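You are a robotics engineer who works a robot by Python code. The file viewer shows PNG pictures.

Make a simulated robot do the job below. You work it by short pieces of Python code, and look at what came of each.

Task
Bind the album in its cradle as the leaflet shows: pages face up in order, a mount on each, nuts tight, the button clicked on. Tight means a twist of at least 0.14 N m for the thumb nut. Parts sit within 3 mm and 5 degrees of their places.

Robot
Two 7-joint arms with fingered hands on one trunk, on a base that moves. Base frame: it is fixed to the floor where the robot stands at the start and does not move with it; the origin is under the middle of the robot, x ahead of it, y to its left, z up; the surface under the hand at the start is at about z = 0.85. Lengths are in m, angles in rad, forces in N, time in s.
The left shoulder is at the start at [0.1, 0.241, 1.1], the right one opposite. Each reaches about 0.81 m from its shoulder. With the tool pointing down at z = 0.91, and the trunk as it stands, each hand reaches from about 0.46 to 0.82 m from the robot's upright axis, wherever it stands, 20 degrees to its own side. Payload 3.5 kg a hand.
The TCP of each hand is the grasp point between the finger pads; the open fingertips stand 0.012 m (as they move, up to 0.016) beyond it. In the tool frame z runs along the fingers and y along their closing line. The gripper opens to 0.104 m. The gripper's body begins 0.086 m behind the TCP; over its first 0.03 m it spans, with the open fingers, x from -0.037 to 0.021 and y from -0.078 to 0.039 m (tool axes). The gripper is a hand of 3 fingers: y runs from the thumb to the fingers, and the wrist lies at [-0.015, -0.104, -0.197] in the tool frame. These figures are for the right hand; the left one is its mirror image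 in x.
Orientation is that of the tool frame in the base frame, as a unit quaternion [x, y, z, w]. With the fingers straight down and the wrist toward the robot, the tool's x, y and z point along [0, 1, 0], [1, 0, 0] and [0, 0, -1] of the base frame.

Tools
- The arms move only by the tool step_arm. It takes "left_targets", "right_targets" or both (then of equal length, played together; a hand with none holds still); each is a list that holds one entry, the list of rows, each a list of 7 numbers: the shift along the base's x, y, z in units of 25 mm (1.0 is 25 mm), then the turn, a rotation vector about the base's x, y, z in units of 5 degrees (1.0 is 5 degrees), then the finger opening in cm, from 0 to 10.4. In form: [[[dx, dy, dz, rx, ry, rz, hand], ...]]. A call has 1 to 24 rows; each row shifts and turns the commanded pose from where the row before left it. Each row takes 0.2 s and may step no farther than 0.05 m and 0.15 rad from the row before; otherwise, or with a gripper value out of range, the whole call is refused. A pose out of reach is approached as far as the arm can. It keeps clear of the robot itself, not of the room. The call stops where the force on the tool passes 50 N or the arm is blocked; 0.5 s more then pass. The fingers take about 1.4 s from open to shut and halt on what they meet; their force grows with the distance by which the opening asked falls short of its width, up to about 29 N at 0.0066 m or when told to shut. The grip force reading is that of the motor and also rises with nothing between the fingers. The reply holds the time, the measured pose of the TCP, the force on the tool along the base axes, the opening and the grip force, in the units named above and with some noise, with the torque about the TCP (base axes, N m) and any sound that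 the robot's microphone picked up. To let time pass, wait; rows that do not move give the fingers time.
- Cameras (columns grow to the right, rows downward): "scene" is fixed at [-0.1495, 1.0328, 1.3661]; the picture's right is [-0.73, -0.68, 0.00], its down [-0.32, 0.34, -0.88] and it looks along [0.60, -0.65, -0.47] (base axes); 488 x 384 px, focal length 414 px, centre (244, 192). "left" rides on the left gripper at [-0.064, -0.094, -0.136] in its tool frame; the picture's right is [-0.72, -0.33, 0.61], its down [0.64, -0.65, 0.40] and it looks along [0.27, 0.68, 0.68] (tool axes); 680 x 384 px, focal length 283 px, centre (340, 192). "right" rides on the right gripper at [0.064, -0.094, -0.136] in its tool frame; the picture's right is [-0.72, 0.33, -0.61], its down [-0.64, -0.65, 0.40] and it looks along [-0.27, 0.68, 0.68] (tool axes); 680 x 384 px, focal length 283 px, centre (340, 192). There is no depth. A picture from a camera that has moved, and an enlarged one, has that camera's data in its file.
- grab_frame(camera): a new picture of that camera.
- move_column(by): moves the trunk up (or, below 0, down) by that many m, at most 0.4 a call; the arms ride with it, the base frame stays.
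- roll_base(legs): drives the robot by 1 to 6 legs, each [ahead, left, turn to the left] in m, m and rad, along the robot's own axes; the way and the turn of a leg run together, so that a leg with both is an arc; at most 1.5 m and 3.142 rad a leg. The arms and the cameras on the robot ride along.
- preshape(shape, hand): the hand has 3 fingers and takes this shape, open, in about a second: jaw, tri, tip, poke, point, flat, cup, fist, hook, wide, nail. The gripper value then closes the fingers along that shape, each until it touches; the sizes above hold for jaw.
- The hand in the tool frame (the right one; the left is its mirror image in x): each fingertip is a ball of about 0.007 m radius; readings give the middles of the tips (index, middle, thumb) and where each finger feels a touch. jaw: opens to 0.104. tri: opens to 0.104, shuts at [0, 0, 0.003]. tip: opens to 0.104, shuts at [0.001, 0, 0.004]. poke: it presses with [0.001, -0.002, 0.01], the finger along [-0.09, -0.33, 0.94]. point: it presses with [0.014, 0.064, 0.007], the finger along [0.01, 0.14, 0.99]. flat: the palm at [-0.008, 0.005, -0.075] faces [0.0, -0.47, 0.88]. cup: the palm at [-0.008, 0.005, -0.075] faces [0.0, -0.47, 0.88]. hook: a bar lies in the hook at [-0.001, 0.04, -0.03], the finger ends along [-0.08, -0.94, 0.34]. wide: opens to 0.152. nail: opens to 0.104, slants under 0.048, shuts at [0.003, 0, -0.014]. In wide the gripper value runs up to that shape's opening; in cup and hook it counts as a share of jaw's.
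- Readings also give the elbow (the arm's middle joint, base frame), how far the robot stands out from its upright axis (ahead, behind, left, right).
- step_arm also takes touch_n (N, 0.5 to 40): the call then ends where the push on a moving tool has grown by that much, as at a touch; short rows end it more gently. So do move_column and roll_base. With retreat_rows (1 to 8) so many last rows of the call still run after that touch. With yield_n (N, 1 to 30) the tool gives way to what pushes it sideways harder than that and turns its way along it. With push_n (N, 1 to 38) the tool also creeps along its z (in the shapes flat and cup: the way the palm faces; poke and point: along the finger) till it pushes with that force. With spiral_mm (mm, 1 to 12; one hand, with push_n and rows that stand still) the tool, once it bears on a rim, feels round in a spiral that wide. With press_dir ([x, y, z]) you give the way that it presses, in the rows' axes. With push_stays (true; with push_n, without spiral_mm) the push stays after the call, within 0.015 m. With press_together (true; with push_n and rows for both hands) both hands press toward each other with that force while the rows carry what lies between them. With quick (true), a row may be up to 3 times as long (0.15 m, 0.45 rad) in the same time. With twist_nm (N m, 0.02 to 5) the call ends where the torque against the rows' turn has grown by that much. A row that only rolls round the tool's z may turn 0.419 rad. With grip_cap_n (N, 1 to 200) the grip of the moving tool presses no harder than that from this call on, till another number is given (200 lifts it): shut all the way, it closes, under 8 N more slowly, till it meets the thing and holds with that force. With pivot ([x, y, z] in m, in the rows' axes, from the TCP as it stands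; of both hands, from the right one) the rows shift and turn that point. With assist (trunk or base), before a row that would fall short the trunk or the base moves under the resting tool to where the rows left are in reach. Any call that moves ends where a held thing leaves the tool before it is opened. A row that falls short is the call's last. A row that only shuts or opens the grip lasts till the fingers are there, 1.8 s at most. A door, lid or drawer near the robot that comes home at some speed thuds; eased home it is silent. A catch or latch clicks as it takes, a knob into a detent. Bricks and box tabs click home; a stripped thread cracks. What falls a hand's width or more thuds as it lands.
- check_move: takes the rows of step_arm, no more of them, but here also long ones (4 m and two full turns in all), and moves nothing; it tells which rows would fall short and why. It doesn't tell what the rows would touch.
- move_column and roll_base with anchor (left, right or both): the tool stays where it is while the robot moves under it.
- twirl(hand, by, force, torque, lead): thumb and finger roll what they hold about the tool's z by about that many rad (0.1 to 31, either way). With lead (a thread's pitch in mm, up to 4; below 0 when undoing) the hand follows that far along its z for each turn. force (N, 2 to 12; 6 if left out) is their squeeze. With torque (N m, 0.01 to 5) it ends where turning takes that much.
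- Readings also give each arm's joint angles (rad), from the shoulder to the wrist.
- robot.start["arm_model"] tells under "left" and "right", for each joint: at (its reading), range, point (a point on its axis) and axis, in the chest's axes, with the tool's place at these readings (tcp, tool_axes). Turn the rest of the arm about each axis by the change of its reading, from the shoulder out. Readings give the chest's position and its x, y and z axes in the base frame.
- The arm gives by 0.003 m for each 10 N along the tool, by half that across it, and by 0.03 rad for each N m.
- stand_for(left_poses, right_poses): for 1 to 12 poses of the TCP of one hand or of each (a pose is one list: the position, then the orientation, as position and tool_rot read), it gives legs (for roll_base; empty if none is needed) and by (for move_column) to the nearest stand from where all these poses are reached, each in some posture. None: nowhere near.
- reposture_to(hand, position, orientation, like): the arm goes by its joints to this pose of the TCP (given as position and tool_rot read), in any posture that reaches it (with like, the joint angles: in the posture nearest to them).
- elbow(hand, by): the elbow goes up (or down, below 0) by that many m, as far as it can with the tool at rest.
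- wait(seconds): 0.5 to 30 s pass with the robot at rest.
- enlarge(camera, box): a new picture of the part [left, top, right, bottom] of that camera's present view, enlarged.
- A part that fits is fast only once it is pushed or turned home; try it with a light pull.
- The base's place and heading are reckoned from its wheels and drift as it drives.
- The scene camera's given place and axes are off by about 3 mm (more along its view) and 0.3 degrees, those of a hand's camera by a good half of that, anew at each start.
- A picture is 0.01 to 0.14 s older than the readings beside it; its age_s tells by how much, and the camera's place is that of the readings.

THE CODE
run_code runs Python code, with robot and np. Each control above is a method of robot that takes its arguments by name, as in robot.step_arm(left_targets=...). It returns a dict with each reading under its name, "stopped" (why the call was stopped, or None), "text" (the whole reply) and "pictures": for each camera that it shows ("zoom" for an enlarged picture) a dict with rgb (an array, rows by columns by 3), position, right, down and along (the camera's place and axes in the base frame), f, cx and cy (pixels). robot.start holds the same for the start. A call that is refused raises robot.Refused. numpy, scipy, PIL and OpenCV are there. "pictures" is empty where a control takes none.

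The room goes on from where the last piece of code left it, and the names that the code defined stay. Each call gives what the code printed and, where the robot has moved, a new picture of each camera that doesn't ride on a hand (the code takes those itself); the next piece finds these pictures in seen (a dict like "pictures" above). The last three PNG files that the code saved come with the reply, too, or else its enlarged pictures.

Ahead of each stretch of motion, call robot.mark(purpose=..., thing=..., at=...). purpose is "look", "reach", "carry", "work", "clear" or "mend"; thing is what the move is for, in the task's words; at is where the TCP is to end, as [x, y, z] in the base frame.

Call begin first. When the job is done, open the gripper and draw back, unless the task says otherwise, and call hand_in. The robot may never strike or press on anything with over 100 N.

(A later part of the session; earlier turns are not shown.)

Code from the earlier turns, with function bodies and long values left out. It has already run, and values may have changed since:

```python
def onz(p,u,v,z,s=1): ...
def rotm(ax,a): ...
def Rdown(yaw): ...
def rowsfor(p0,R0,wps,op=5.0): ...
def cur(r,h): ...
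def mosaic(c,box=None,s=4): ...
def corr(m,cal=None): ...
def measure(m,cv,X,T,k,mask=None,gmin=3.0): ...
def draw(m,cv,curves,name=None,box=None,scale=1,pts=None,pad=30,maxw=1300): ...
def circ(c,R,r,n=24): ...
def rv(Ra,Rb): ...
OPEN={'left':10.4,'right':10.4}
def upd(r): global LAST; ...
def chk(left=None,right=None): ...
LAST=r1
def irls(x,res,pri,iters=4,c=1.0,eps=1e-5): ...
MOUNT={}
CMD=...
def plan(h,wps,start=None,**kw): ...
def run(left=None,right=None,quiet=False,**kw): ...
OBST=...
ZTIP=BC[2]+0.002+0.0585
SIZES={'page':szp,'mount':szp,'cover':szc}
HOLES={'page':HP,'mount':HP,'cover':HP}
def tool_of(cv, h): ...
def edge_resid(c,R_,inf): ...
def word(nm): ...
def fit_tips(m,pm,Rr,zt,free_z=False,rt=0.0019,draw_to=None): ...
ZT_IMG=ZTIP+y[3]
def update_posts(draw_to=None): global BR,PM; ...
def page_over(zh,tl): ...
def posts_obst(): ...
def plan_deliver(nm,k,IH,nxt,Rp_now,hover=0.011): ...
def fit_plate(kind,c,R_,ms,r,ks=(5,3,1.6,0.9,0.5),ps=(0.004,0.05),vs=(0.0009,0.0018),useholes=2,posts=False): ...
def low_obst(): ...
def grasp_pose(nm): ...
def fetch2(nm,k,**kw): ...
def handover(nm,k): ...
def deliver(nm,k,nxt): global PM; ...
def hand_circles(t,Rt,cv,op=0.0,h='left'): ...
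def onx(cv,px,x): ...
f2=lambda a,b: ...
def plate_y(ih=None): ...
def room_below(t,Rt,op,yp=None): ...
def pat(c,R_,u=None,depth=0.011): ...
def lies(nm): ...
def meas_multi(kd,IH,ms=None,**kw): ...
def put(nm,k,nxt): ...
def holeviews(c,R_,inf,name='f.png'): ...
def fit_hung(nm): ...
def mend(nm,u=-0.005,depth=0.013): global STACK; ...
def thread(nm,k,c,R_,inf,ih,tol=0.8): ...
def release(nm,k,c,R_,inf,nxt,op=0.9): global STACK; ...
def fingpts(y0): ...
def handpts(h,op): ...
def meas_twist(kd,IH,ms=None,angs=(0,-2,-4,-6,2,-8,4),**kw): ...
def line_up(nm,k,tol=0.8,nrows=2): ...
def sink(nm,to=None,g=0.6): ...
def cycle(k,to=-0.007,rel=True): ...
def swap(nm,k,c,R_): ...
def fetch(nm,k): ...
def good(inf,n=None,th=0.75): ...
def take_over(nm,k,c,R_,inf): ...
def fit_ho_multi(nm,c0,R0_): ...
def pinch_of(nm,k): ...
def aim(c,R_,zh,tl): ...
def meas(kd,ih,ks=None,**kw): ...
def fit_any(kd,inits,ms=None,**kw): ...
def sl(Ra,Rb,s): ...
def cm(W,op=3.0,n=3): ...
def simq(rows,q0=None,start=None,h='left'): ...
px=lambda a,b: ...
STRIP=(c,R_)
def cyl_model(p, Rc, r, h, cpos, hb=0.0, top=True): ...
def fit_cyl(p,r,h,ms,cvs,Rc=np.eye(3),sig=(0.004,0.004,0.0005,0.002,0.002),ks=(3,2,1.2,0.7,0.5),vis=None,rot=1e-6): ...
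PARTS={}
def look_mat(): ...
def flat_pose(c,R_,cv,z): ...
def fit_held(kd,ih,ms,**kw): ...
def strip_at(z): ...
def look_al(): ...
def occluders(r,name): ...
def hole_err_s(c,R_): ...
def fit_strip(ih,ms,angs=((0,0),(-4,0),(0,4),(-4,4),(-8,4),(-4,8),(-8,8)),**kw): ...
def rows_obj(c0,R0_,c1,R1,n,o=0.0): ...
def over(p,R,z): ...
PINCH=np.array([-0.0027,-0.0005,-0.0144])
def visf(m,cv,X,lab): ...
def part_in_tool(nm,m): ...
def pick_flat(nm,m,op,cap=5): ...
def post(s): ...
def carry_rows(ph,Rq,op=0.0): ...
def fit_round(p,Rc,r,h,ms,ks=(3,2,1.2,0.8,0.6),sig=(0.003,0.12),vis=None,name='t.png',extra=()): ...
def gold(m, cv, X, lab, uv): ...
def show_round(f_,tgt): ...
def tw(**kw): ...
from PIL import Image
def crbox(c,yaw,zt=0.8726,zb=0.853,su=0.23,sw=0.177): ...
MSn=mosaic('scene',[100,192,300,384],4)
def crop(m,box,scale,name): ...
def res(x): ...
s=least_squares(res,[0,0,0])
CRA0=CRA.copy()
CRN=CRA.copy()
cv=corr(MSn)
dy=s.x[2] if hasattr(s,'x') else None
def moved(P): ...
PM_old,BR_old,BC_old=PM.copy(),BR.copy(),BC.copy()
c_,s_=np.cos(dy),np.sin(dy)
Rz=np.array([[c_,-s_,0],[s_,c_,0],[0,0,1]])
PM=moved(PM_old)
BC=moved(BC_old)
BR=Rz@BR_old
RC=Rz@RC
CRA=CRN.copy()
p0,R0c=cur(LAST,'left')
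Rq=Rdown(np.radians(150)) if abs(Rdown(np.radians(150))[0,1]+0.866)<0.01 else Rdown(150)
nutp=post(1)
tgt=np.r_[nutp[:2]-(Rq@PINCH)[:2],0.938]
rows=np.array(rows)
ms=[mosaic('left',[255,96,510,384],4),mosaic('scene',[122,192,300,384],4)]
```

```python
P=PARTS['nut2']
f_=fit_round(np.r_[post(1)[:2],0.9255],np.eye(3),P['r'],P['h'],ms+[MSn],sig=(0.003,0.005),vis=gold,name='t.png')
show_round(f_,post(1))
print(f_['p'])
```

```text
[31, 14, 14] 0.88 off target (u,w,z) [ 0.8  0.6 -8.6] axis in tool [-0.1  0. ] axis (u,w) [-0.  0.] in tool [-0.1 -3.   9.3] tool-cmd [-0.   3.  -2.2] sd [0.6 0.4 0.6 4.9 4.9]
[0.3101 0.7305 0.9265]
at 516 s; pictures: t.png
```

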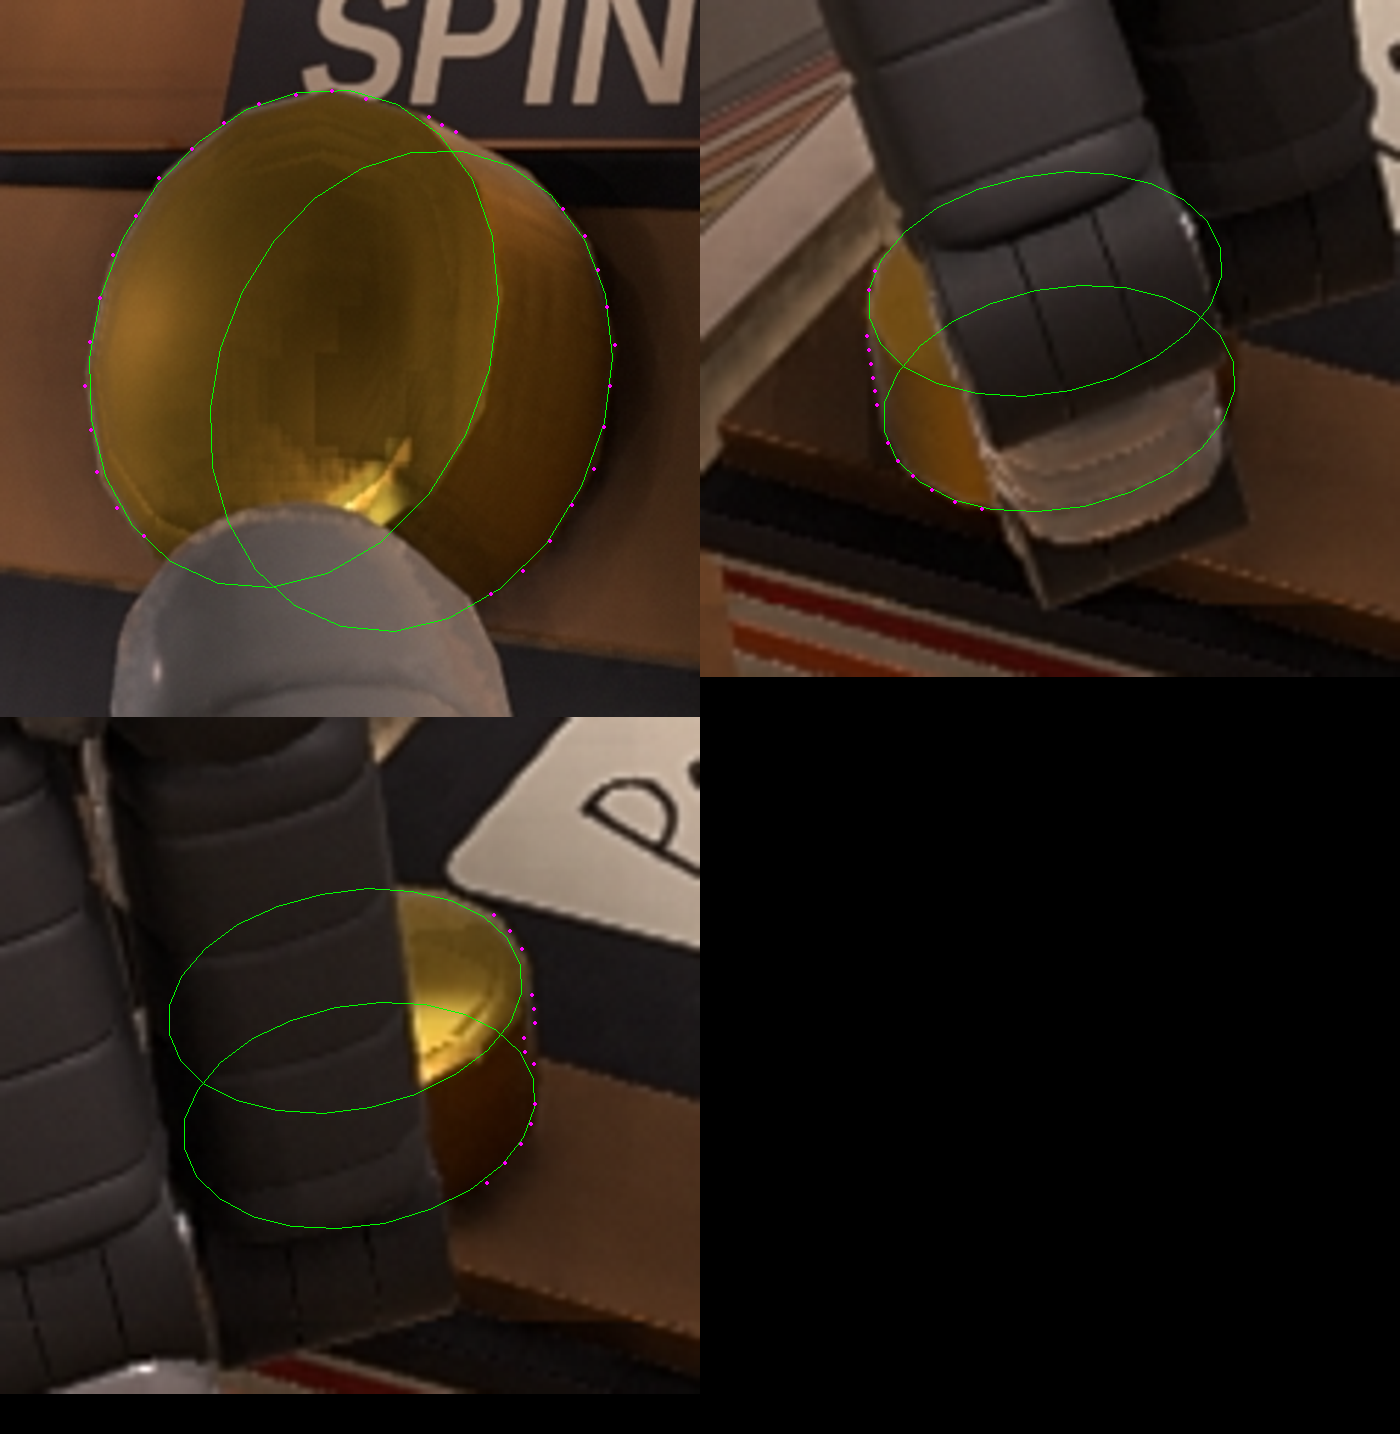

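```python
def tcp_from_cam(m):
    Rc=np.array([m['right'],m['down'],m['along']]).T
    Rt_c=np.array([[-0.72,-0.33,0.61],[0.64,-0.65,0.40],[0.27,0.68,0.68]]).T
    U_,_,Vt=np.linalg.svd(Rt_c); Rt_c=U_@Vt
    Rt=Rc@Rt_c.T
    return m['position']-Rt@np.array([-0.064,-0.094,-0.136]),Rt
print(tcp_from_cam(ms[0])); print(CMD['left'][0], LAST['left_position'])
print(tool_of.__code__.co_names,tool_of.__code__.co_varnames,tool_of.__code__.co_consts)
print(f_['t'], f_['cvs'][0]['position']-corr(ms[0])['position'], corr(ms[0])['position']-ms[0]['position'])
print(STRIP, SIZES, HOLES)
c=np.r_[PM[:2],0.9234]
cS,RS_,inf=fit_plate('strip',c,BR@np.array([[0,-1,0],[1,0,0],[0,0,1.]]) if SIZES['strip'][0]>SIZES['strip'][1] else BR,ms,LAST,useholes=0)
print(cS,np.degrees(rv(BR,RS_)) if rv.__code__.co_argcount==2 else RS_,inf['stats'],inf['sd'],inf['dv'])
```

```text
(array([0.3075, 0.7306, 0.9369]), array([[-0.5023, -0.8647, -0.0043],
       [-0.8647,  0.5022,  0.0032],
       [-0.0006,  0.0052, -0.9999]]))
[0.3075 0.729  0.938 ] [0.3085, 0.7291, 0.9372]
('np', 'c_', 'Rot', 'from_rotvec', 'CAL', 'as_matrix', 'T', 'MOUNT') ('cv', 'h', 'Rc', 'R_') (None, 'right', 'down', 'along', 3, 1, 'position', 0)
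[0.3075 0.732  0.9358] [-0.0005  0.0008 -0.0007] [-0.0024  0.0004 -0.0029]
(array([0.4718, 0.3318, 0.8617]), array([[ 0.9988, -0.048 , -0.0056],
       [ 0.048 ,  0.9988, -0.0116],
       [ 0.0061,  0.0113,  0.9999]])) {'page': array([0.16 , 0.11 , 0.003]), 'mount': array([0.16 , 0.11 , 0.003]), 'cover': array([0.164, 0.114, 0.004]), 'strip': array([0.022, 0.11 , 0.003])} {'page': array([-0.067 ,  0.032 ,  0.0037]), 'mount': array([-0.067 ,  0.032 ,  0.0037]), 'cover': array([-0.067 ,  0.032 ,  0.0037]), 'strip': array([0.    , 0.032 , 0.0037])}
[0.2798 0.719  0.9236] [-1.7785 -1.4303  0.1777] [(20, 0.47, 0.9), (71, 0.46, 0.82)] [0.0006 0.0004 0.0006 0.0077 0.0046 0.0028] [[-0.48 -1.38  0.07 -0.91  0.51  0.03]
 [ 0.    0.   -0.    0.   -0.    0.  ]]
at 516 s; pictures: none, as the robot has not moved
```

```python
r=upd(robot.wait(seconds=0.5)); print(LAST['left_position'],LAST['left_tool_rot'],LAST['left_fingertips'],LAST['left_opening'])
print(MOUNT, tool_of(corr(ms[0]),'left'))
m2=mosaic('left',[255,96,510,384],4)
print(tool_of(corr(m2),'left')[0], m2['position'], ms[0]['position'])
f_=fit_round(np.r_[post(1)[:2],0.9262],np.eye(3),P['r'],P['h'],[m2,ms[1],MSn],sig=(0.003,0.005),vis=gold,name='t.png')
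show_round(f_,post(1)); print(f_['p'])
ft=np.array(LAST['left_fingertips']); p_,R_t=cur(LAST,'left')
cvl=corr(m2); tp,Rt=tool_of(cvl,'left')
curves=[]
for t_ in ft[[0,2]]:
    c=tp+Rt@t_; d=c-cvl['position']; d/=np.linalg.norm(d); a=np.cross(d,[0,0,1]); a/=np.linalg.norm(a); b=np.cross(d,a)
    curves.append(circ(c,np.array([a,b,d]).T,0.007))
curves+= [circ(f_['p'],np.eye(3),P['r'])]
draw(m2,cvl,curves,name='a.png',scale=2)
```

```text
[0.3086, 0.7291, 0.9372] [-0.499, 0.867, -0.001, 0.0] [[-0.0023, 0.0258, -0.0151], [0.0083, -0.0036, -0.0477], [-0.0011, -0.0262, -0.015]] 0.0397
{'left': (array([-0.0634, -0.0945, -0.1359]), array([[-0.7189,  0.6412,  0.2683],
       [-0.3263, -0.6521,  0.6843],
       [ 0.6138,  0.4044,  0.678 ]])), 'right': (array([ 0.064 , -0.0944, -0.136 ]), array([[-0.7187, -0.6411, -0.2691],
       [ 0.3257, -0.6523,  0.6844],
       [-0.6143,  0.4042,  0.6777]]))} (array([0.308 , 0.7311, 0.9365]), array([[-0.5025, -0.8645,  0.0001],
       [-0.8645,  0.5025,  0.0009],
       [-0.0008,  0.0004, -1.    ]]))
[0.308  0.7312 0.9365] [0.4216 0.7384 1.0724] [0.4215 0.7383 1.0724]
[31, 14, 14] 0.86 off target (u,w,z) [ 0.7  0.5 -8.5] axis in tool [-0.1  0. ] axis (u,w) [-0.  0.] in tool [ 0.  -2.8  9.4] tool-cmd [ 0.1  3.  -2. ] sd [0.6 0.4 0.6 4.9 4.9]
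[0.31   0.7306 0.9265]
at 516 s; pictures: scene, t.png, a.png
```

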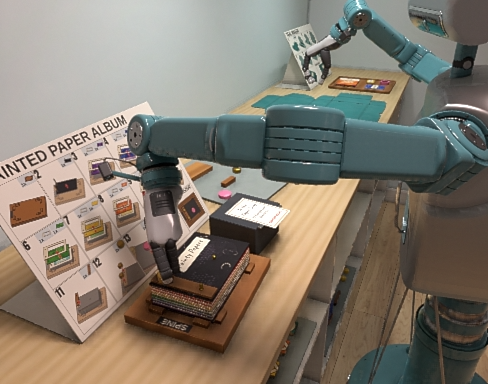

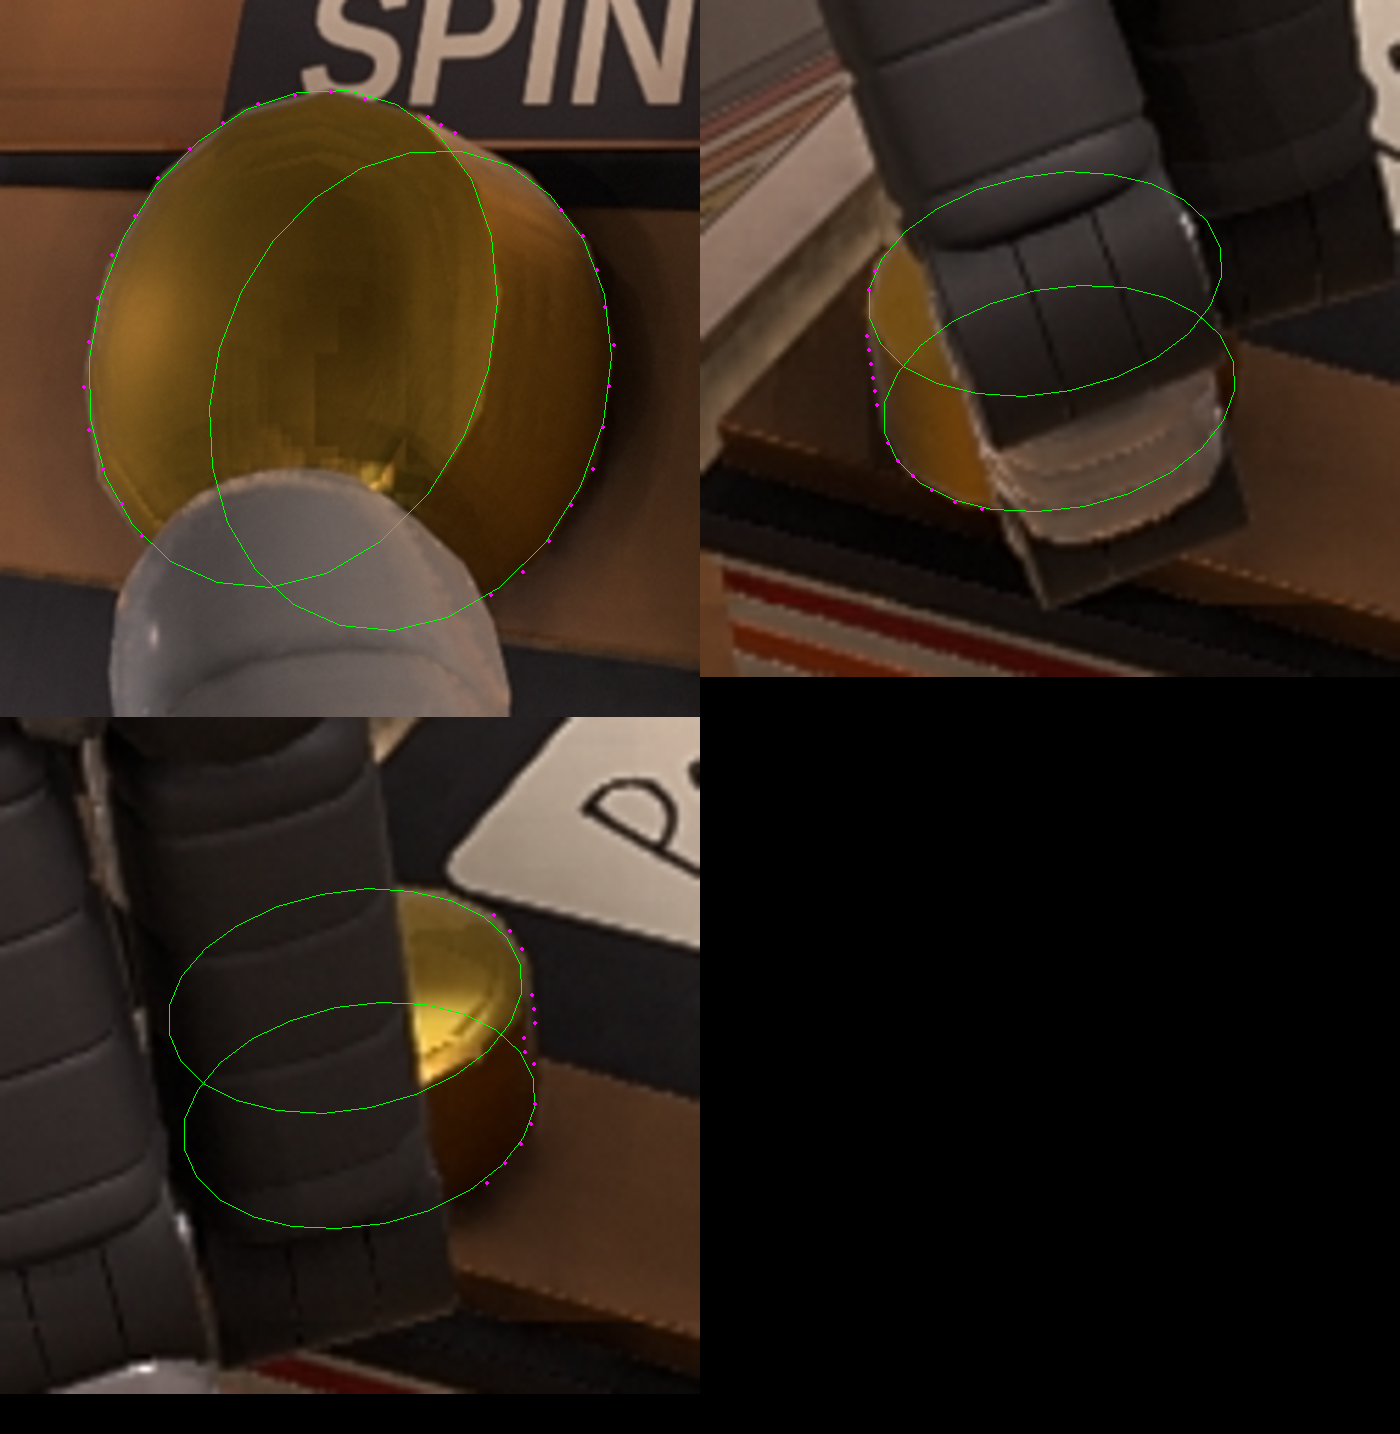

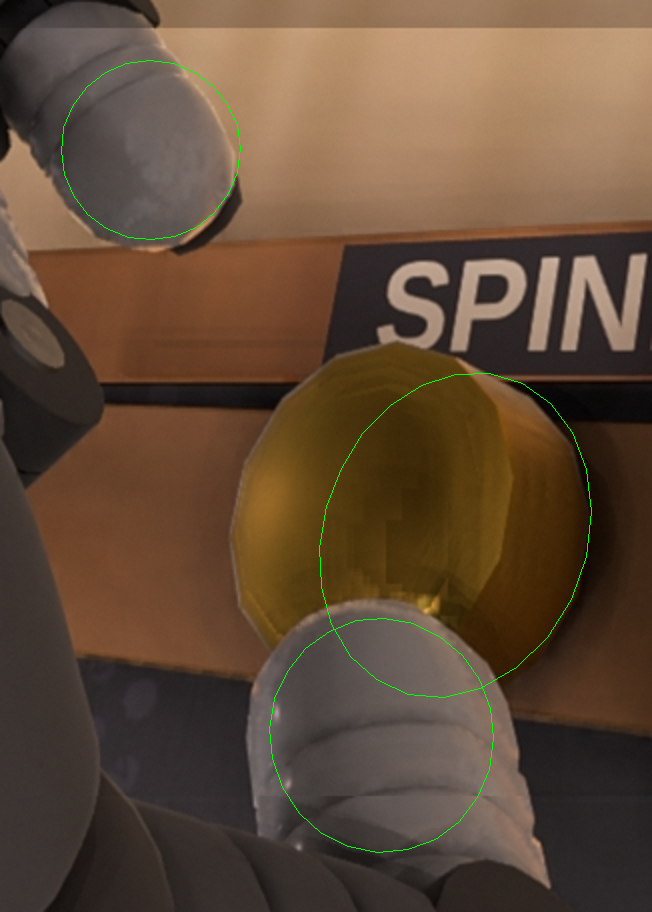

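```python
def go_rel(f_,want,ops=(4.0,3.8,3.5,3.2),**kw):
    p0,R0=CMD['left']
    e=f_['Rt'].T@(f_['p']-f_['t']) if False else None
    return e
print(f_['t'],f_['Rt'])
tp,Rt=tool_of(f_['cvs'][0],'left'); e=Rt.T@(f_['p']-tp); print(e*1000)
want=np.array([-0.0028,-0.0007,-0.0075])
p0,R0=CMD['left']; d=R0@(e-want); print(d*1000)
pt=p0+d
rows=np.array(rowsfor(p0,R0,[(p0+d*[0.7,0.7,0.3],R0),(p0+d*[1,1,0.7],R0),(p0+d*[1,1,0.93],R0),(pt,R0)],op=4.0)); rows[:,6]=[4,3.7,3.4,3.1]
robot.mark(purpose='reach',thing='first thumb nut',at=[float(v) for v in pt])
r=run(left=rows.tolist())
print(LAST['left_fingertips'],LAST.get('left_touch'))
m2=mosaic('left',[255,96,510,384],4); Image.fromarray(m2['rgb']).save('a.png')
f2=fit_round(f_['p'],np.eye(3),P['r'],P['h'],[m2,ms[1],MSn],sig=(0.003,0.005),vis=gold,name='t.png')
show_round(f2,post(1)); print(f2['p'])
```

```text
[0.3076 0.732  0.936 ] [[-0.5029 -0.8643 -0.0001]
 [-0.8643  0.5029  0.0014]
 [-0.0012  0.0008 -1.    ]]
[ 0.0348 -2.8288  9.4341]
[  0.4262  -3.5194 -16.9341]
  err left [1.2 1.2 0.2] [-0.1  -0.06 -0.16]
t=517.6 stopped=None
 left p=[0.3091, 0.7266, 0.9213] F=[-0.3, 0.1, -1.0] M=[0.03, 0.0, 0.04] op=0.0344 gf=0.0 q=[2.37, 1.04, -2.37, 1.49, -1.56, 1.9, -0.49]
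   left joints allow a turn about the tool's z of=[2.269, -3.665] 
 left joints allow a turn about the tool's z of: [2.269, -3.665]
[[-0.0018, 0.024, -0.013], [0.009, -0.0035, -0.0467], [-0.0011, -0.0262, -0.015]] None
[37, 14, 15] 0.86 off target (u,w,z) [ 0.9  0.7 -8.7] axis in tool [-0.1 -0.1] axis (u,w) [0. 0.] in tool [-2.8 -1.1 -7.2] tool-cmd [ 0.   3.1 -1.9] sd [0.6 0.4 0.6 4.9 4.9]
[0.3103 0.7304 0.9264]
at 518 s; pictures: scene, a.png, t.png
```

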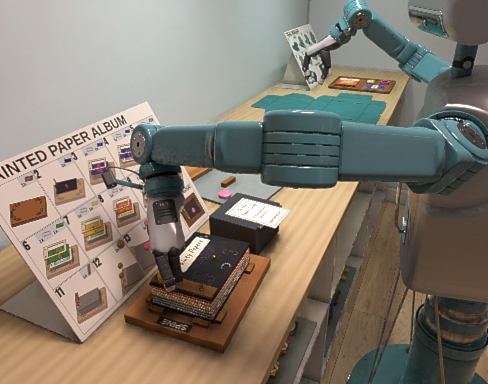

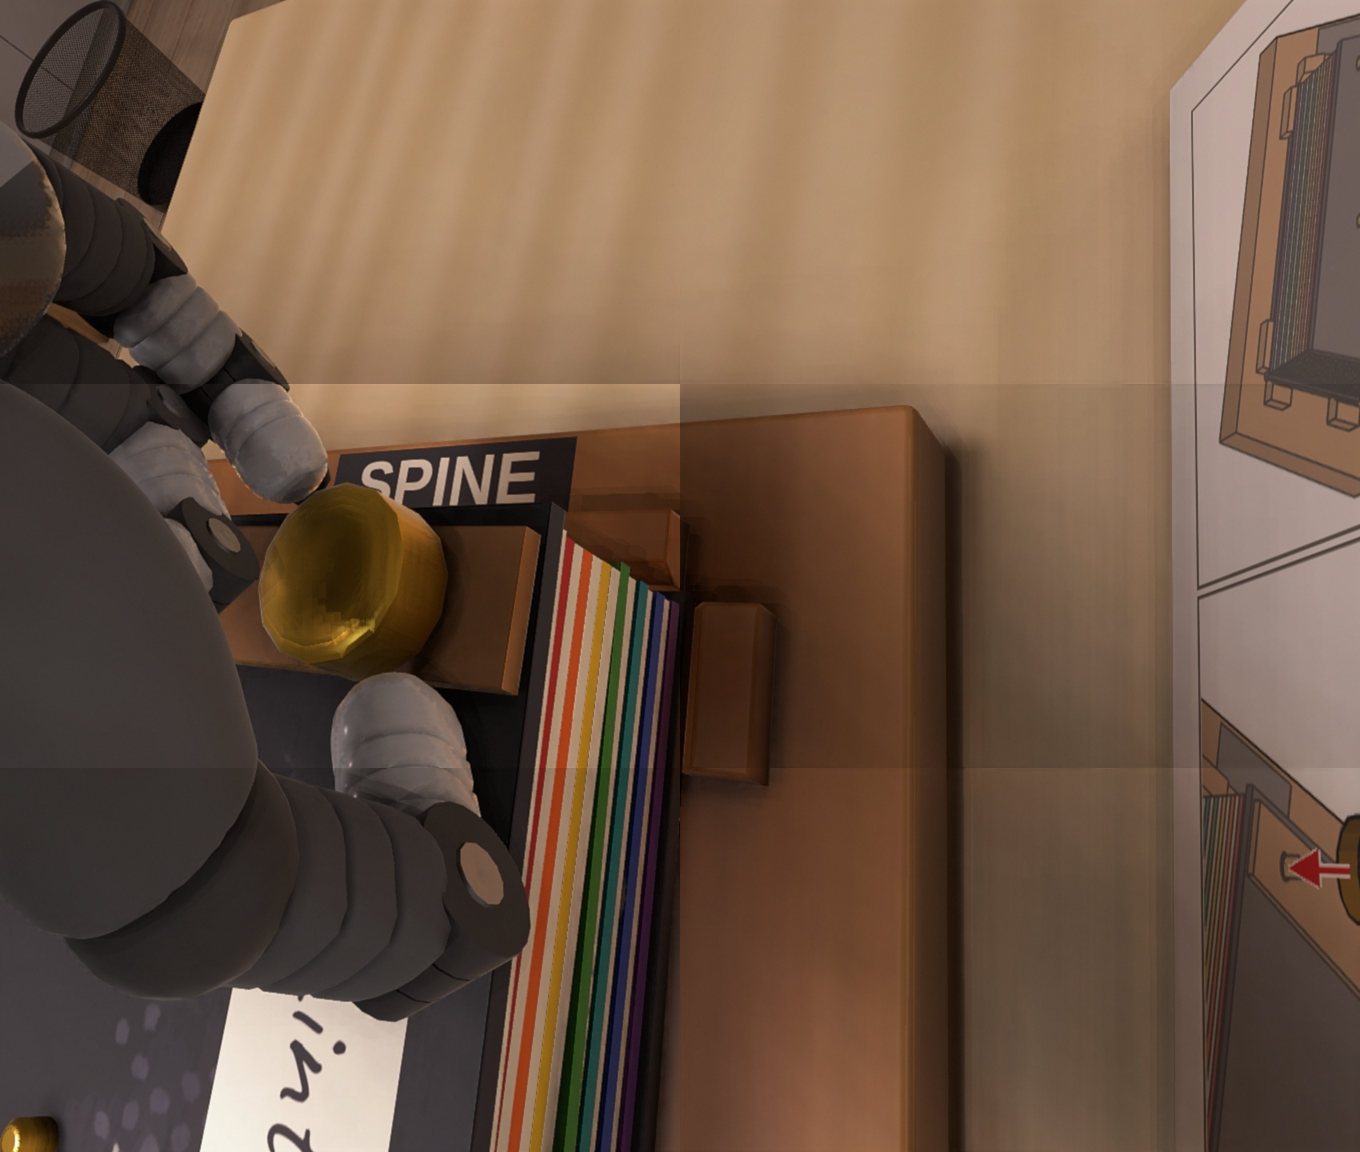

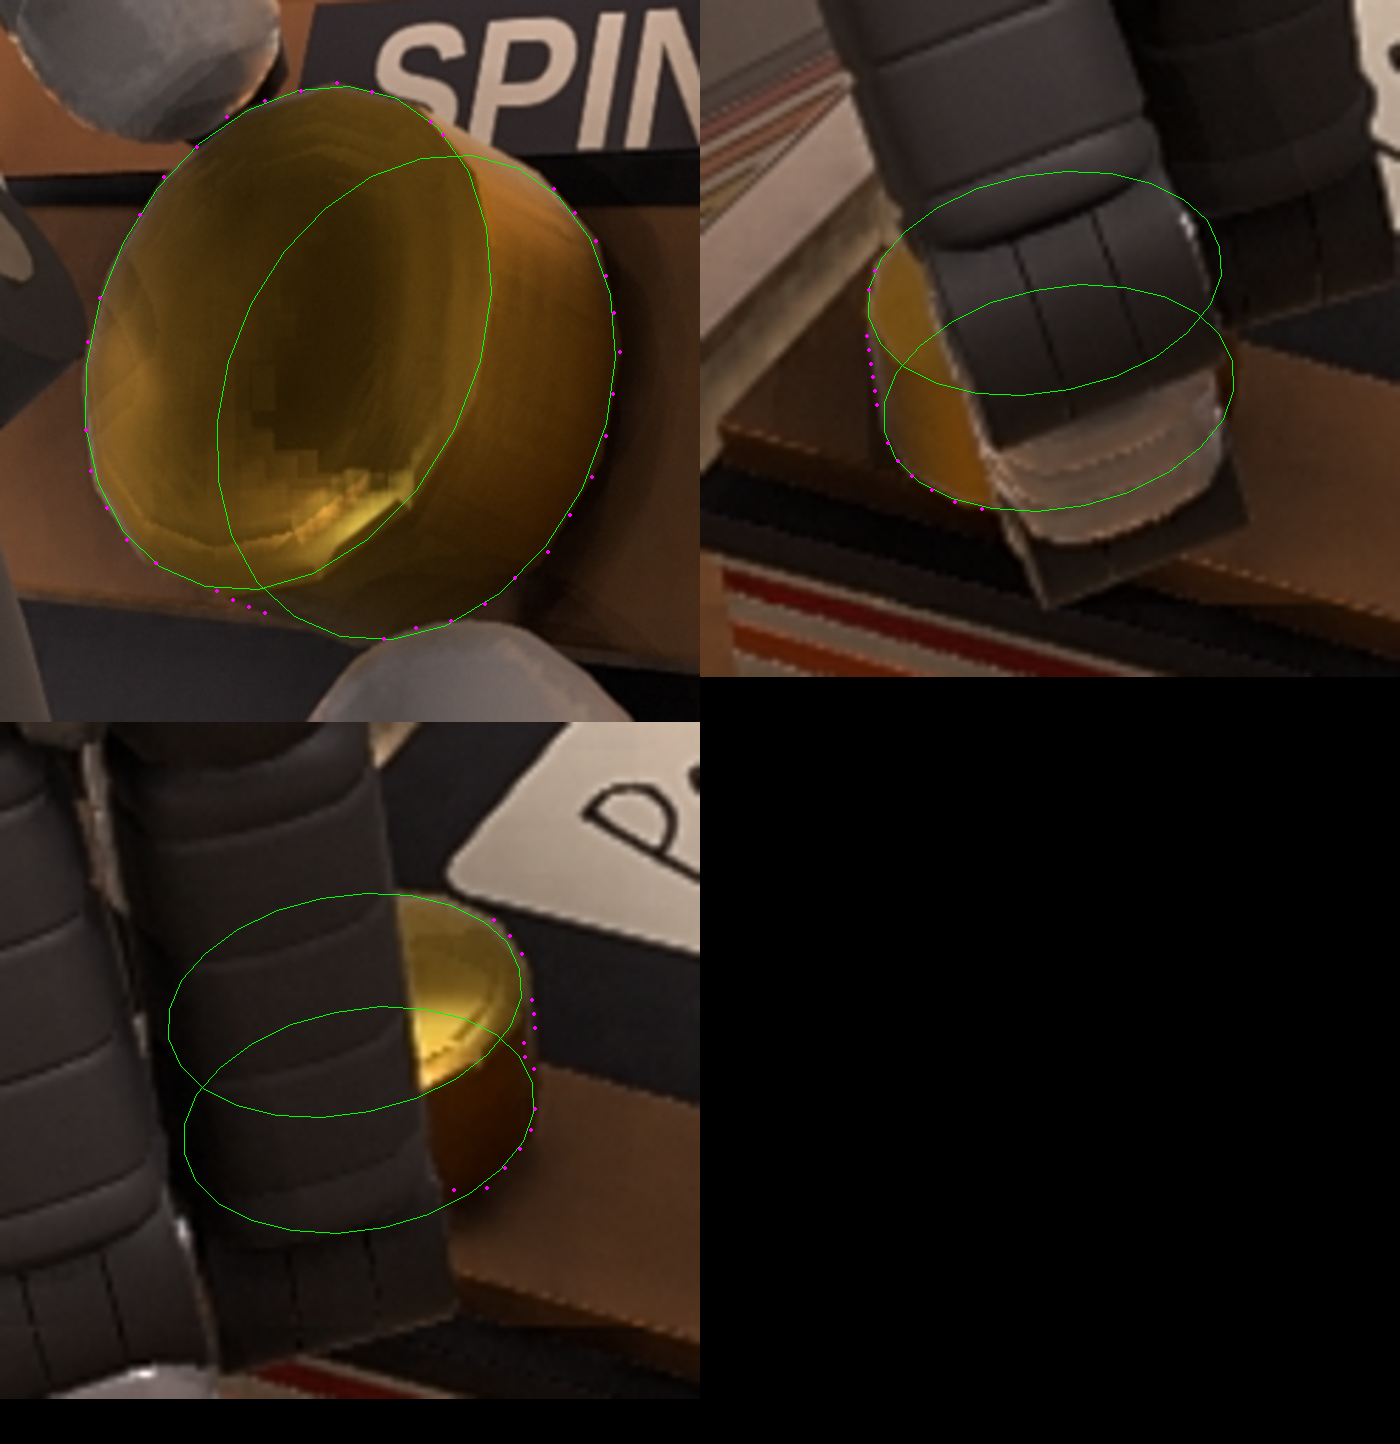

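```python
robot.mark(purpose='work',thing='first thumb nut',at=[float(v) for v in CMD['left'][0]-[0,0,0.0013]])
print(CMD['left'][0])
r=tw(by=8.0,force=6,lead=1.0)
print(CMD['left'][0])
m2=mosaic('left',[255,96,510,384],4); Image.fromarray(m2['rgb']).save('a.png')
m3=mosaic('scene',[122,192,300,384],4); Image.fromarray(m3['rgb']).save('b.png')
f2=fit_round(f_['p']-[0,0,0.001],np.eye(3),P['r'],P['h'],[m2,m3],sig=(0.003,0.005),vis=gold,name='t.png')
show_round(f2,post(1)); print(f2['p'])
```

```text
[0.3079 0.7254 0.9211]
time: 553.9
left_position: [0.3091, 0.7265, 0.9194]
left_tool_rot: [-0.499, 0.867, 0.0, 0.0]
left_contact_force: [1.1, 0.2, -0.4]
left_mean force: [-0.17, -0.33, -0.18]
left_moment: [0.02, -0.01, -0.03]
left_opening: 0.0287
left_finger_force: 0.1
left_shape: nail
left_fingertips: [[-0.0011, 0.0222, -0.0136], [0.0097, -0.0036, -0.0507], [-0.0032, -0.0224, -0.0148]]
left_joint angles: [2.368, 1.044, -2.37, 1.494, -1.557, 1.895, -0.485]
left_elbow: [0.1197, 0.6508, 1.1793]
fingers rolled: 7.976
strokes: 17
[0.3091 0.7265 0.9194]
[31, 15] 0.93 off target (u,w,z) [-0.5  1.9 -8.2] axis in tool [-0.2  0. ] axis (u,w) [0.  0.1] in tool [-4.3 -1.6 -7.9] tool-cmd [-1.7  2.7 -0.4] sd [0.6 0.4 0.6 4.9 4.9]
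[0.3109 0.7322 0.9269]
at 554 s; pictures: scene, a.png, b.png, t.png
```

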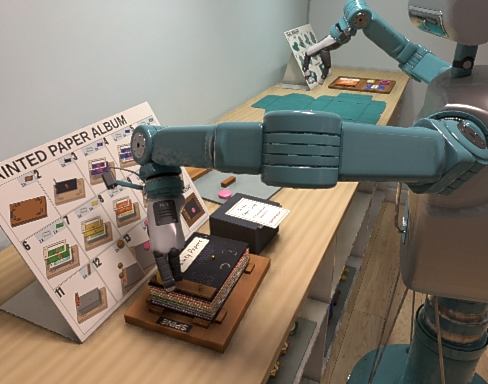

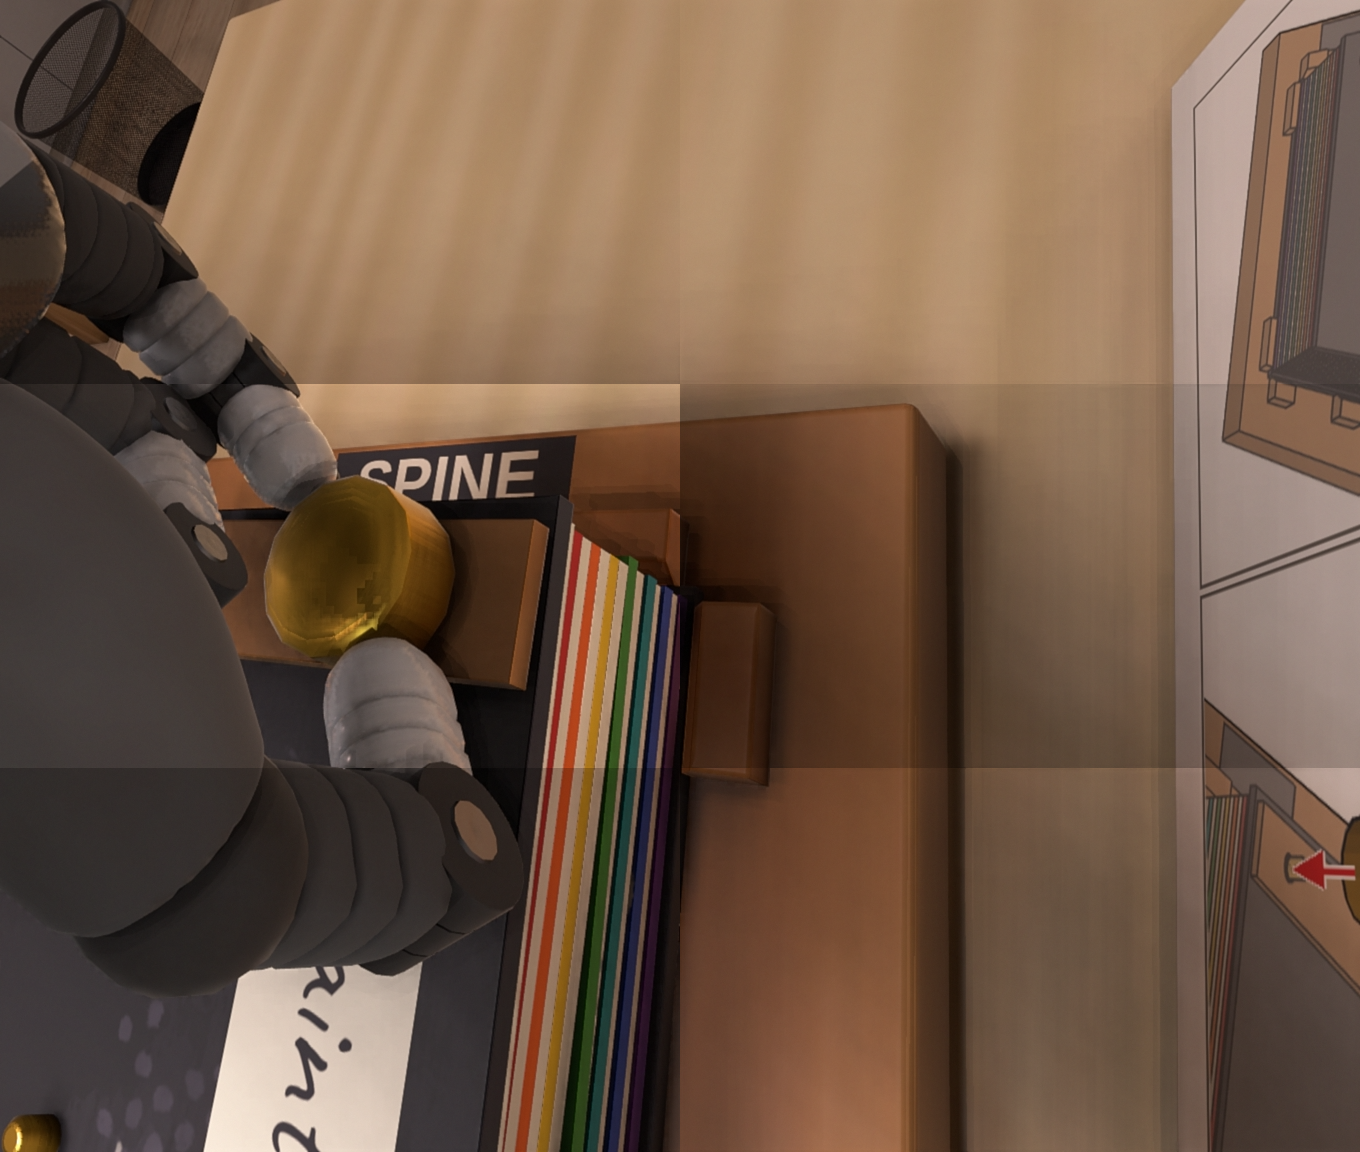

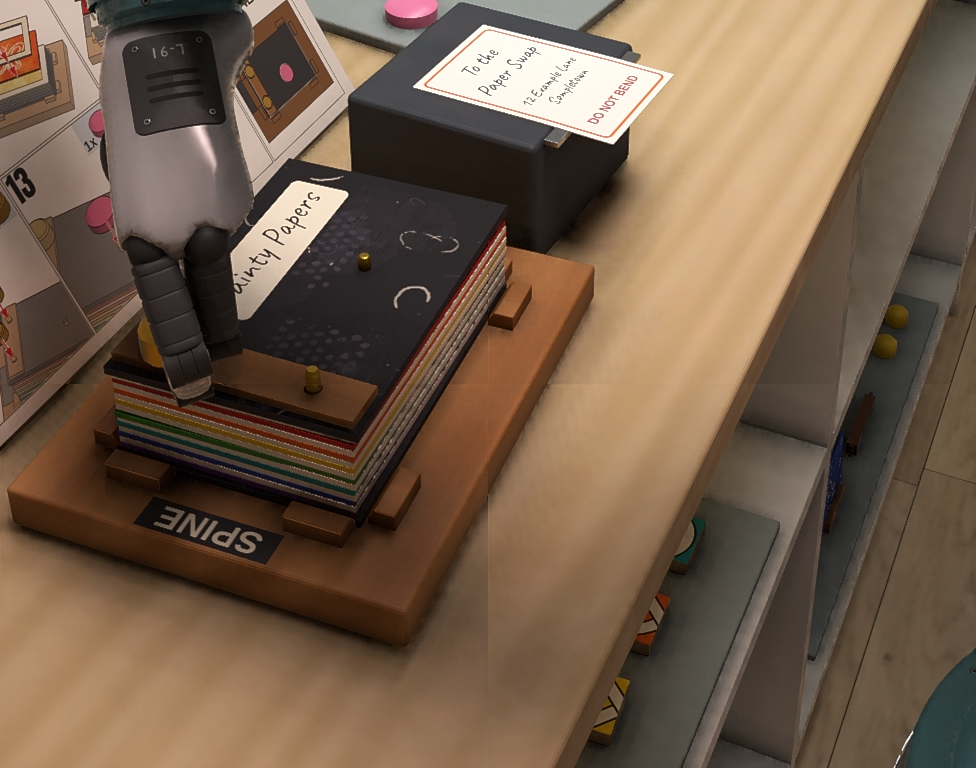

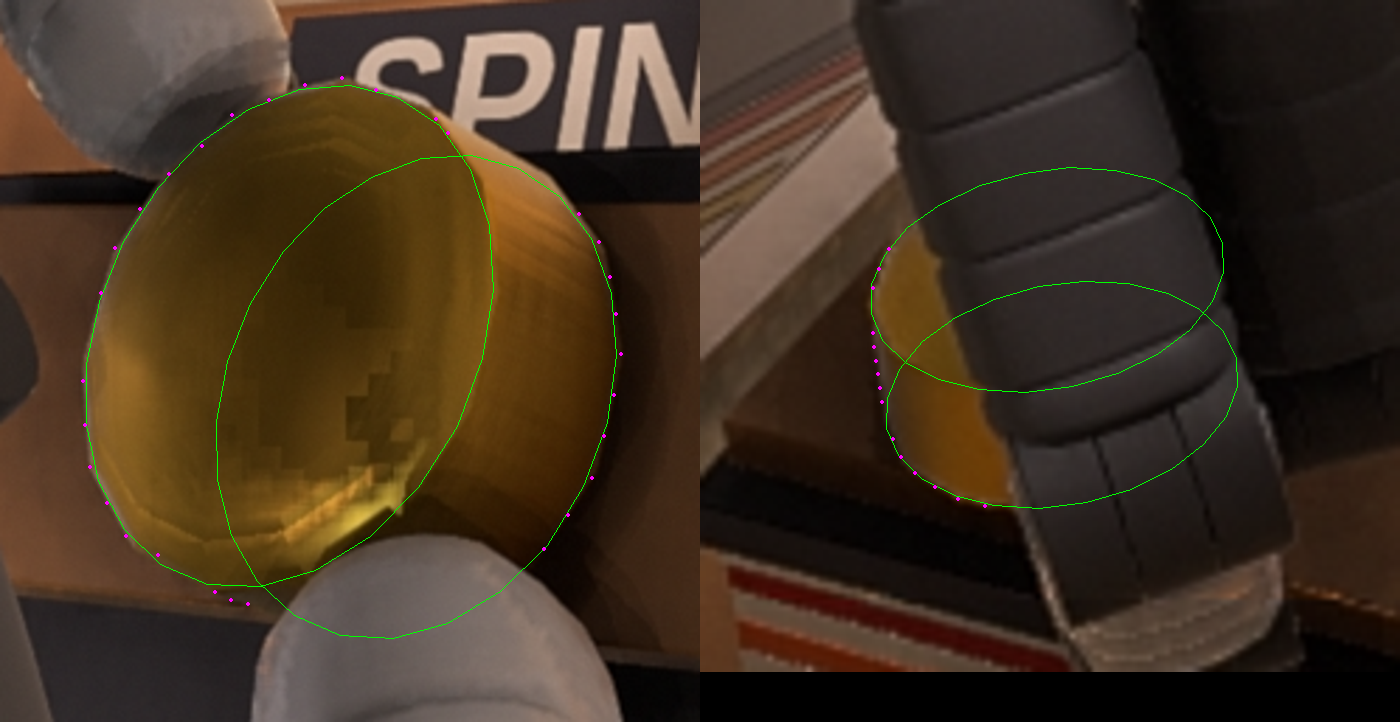

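```python
def nut_in_tool(f):
    tp,Rt=tool_of(f['cvs'][0],'left'); return Rt.T@(f['p']-tp)
def turn_rows(degs,op=0.0,ax=np.array([-0.0028,-0.0007,0.]),dz_per_turn=0.001):
    p0,R0=CMD['left']; c=p0+R0@ax; wps=[]; a=0
    for d_ in degs:
        a+=d_; Rn=rotm(np.array([0,0,1.]),-np.radians(a))@R0
        wps.append((c-Rn@ax-[0,0,dz_per_turn*a/360],Rn))
    return np.array(rowsfor(p0,R0,wps,op=op))
def moments(n=4):
    Ms=[LAST['left_moment']]; Fs=[]
    for i in range(n):
        upd(robot.wait(seconds=0.5)); Ms.append(LAST['left_moment']); Fs.append(LAST['left_mean force'])
    Ms=np.array(Ms); print('Mz',Ms[:,2],'mean',Ms.mean(0).round(3),'F',np.mean(Fs,0).round(2)); return Ms
e=nut_in_tool(f2); want=np.array([-0.0028,-0.0007,-0.0078])
p0,R0=CMD['left']; d=R0@(e-want); d[2]=0; print(d*1000)
rows=np.array(rowsfor(p0,R0,[(p0+d,R0),(p0+d,R0),(p0+d,R0),(p0+d,R0)],op=0.0)); rows[0,6]=2.6
robot.mark(purpose='work',thing='first thumb nut',at=[float(v) for v in p0+d])
r=run(left=rows.tolist(),grip_cap_n=16)
print(LAST['left_fingertips'],LAST.get('left_touch'),LAST.get('left_mean force'))
tr=turn_rows([1.0]*24); print(tr[:2], rotm(np.array([0,0,1.]),0.1)[1,0])
```

```text
[1.5442 0.8792 0.    ]
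  err left [-2.3  0.9 -0.6] [ 0.    0.   -0.25]
t=555.6 stopped=None
 left p=[0.3083, 0.7283, 0.9188] F=[-0.3, 0.8, 1.0] M=[0.01, 0.06, -0.09] op=0.02 gf=9.7 q=[2.36, 1.04, -2.37, 1.48, -1.56, 1.89, -0.49]
   left_mean force=[-0.41, 0.19, 0.72]
   left_touch=[[-0.0005, 0.0118, -0.0101], None, [-0.0032, -0.0132, -0.015]]
   left joints allow a turn about the tool's z of=[2.269, -3.665] 
 left joints allow a turn about the tool's z of: [2.269, -3.665]
[[-0.0037, 0.0177, -0.0139], [0.009, -0.0043, -0.0548], [-0.0017, -0.02, -0.0148]] [[-0.0005, 0.0118, -0.0101], None, [-0.0032, -0.0132, -0.015]] [-0.41, 0.19, 0.72]
[[-0.0014  0.0014 -0.0001 -0.     -0.     -0.2     0.    ]
 [-0.0014  0.0014 -0.0001 -0.     -0.     -0.2     0.    ]] 0.09983341664682815
at 556 s; pictures: scene
```

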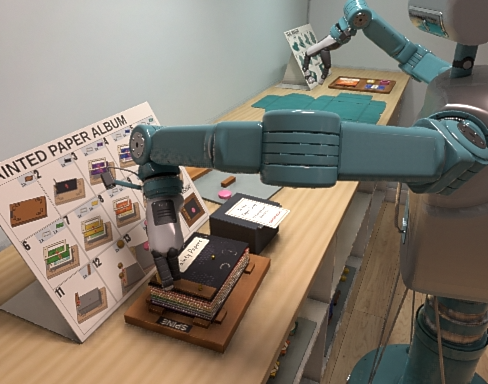

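```python
Ms=moments(3); print(LAST['left_finger_force'],LAST['left_opening'],LAST['left_position'],LAST['left_fingertips'],LAST.get('left_touch'))
m2=mosaic('left',[255,192,425,288],4); Image.fromarray(m2['rgb']).resize((1360,768),Image.BICUBIC).save('a.png')
```

```text
Mz [-0.09  0.01 -0.06 -0.03] mean [ 0.02   0.048 -0.042] F [-0.11  0.63  0.49]
15.9 0.0196 [0.31, 0.729, 0.9205] [[-0.0033, 0.0168, -0.0146], [0.0092, -0.0027, -0.0587], [-0.0021, -0.0193, -0.0141]] [[-0.0015, 0.012, -0.0096], None, [-0.0027, -0.0132, -0.0119]]
at 557 s; pictures: scene, a.png
```

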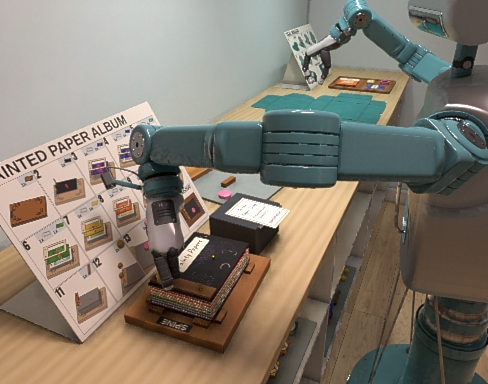

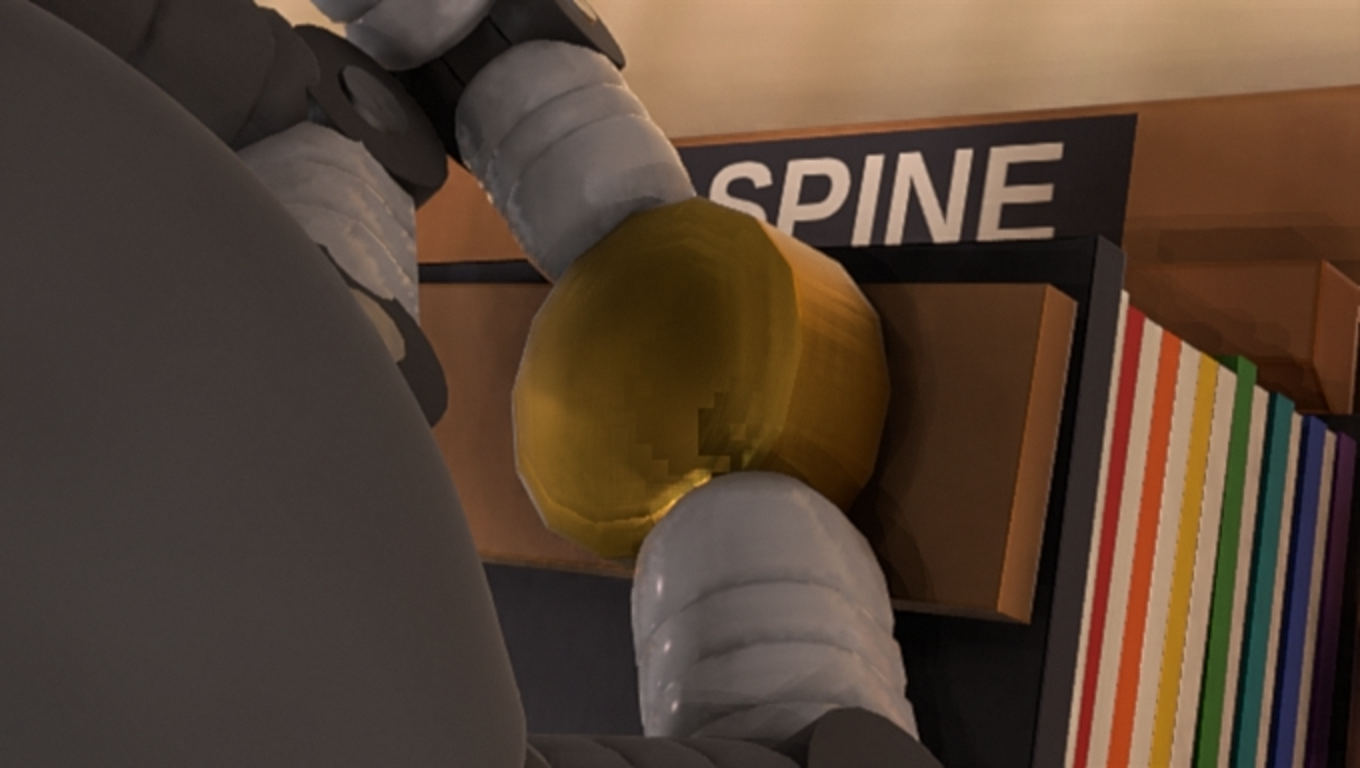

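```python
tr=turn_rows([1.25]*24)
R_before=cur(LAST,'left')[1]
r=run(left=tr.tolist(),twist_nm=0.2)
print(LAST['left_fingertips'],LAST.get('left_touch'))
def yawof(R): return np.degrees(np.arctan2(R[1,1],R[0,1]))
print(yawof(R_before),yawof(cur(LAST,'left')[1]))
Ms=moments(2)
m2=mosaic('left',[255,192,425,288],4); Image.fromarray(m2['rgb']).resize((1360,768),Image.BICUBIC).save('a.png')
m3=mosaic('scene',[122,192,300,384],4); Image.fromarray(m3['rgb']).save('b.png')
```

```text
(cmd reset) left [-0.5755 -0.5603  0.3833] [ 0.2511 -0.0514  2.8826]
t=564.3 stopped=stopped in row 23 (left hand): the torque grew by the amount asked; the commanded pose is now the measured one
 left p=[0.3093, 0.7281, 0.9197] F=[-0.4, -0.7, -0.5] M=[0.04, 0.0, 0.14] op=0.0181 gf=16.7 q=[2.42, 1.2, -2.31, 1.75, -1.84, 1.84, -0.81]
   left_touch=[[-0.0027, 0.0116, -0.0106], None, [-0.0015, -0.0132, -0.0106]]
   left joints allow a turn about the tool's z of=[1.745, -4.189] 
 left joints allow a turn about the tool's z of: [1.745, -4.189]
stopped in row 23 (left hand): the torque grew by the amount asked; the commanded pose is now the measured one
[[-0.0021, 0.016, -0.0132], [0.0092, -0.0027, -0.0587], [-0.0029, -0.0178, -0.0146]] [[-0.0027, 0.0116, -0.0106], None, [-0.0015, -0.0132, -0.0106]]
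149.74569159914844 122.88284684706537
Mz [0.14 0.16 0.09] mean [0.03  0.007 0.13 ] F [-0.06 -0.72  0.09]
at 565 s; pictures: scene, a.png, b.png
```

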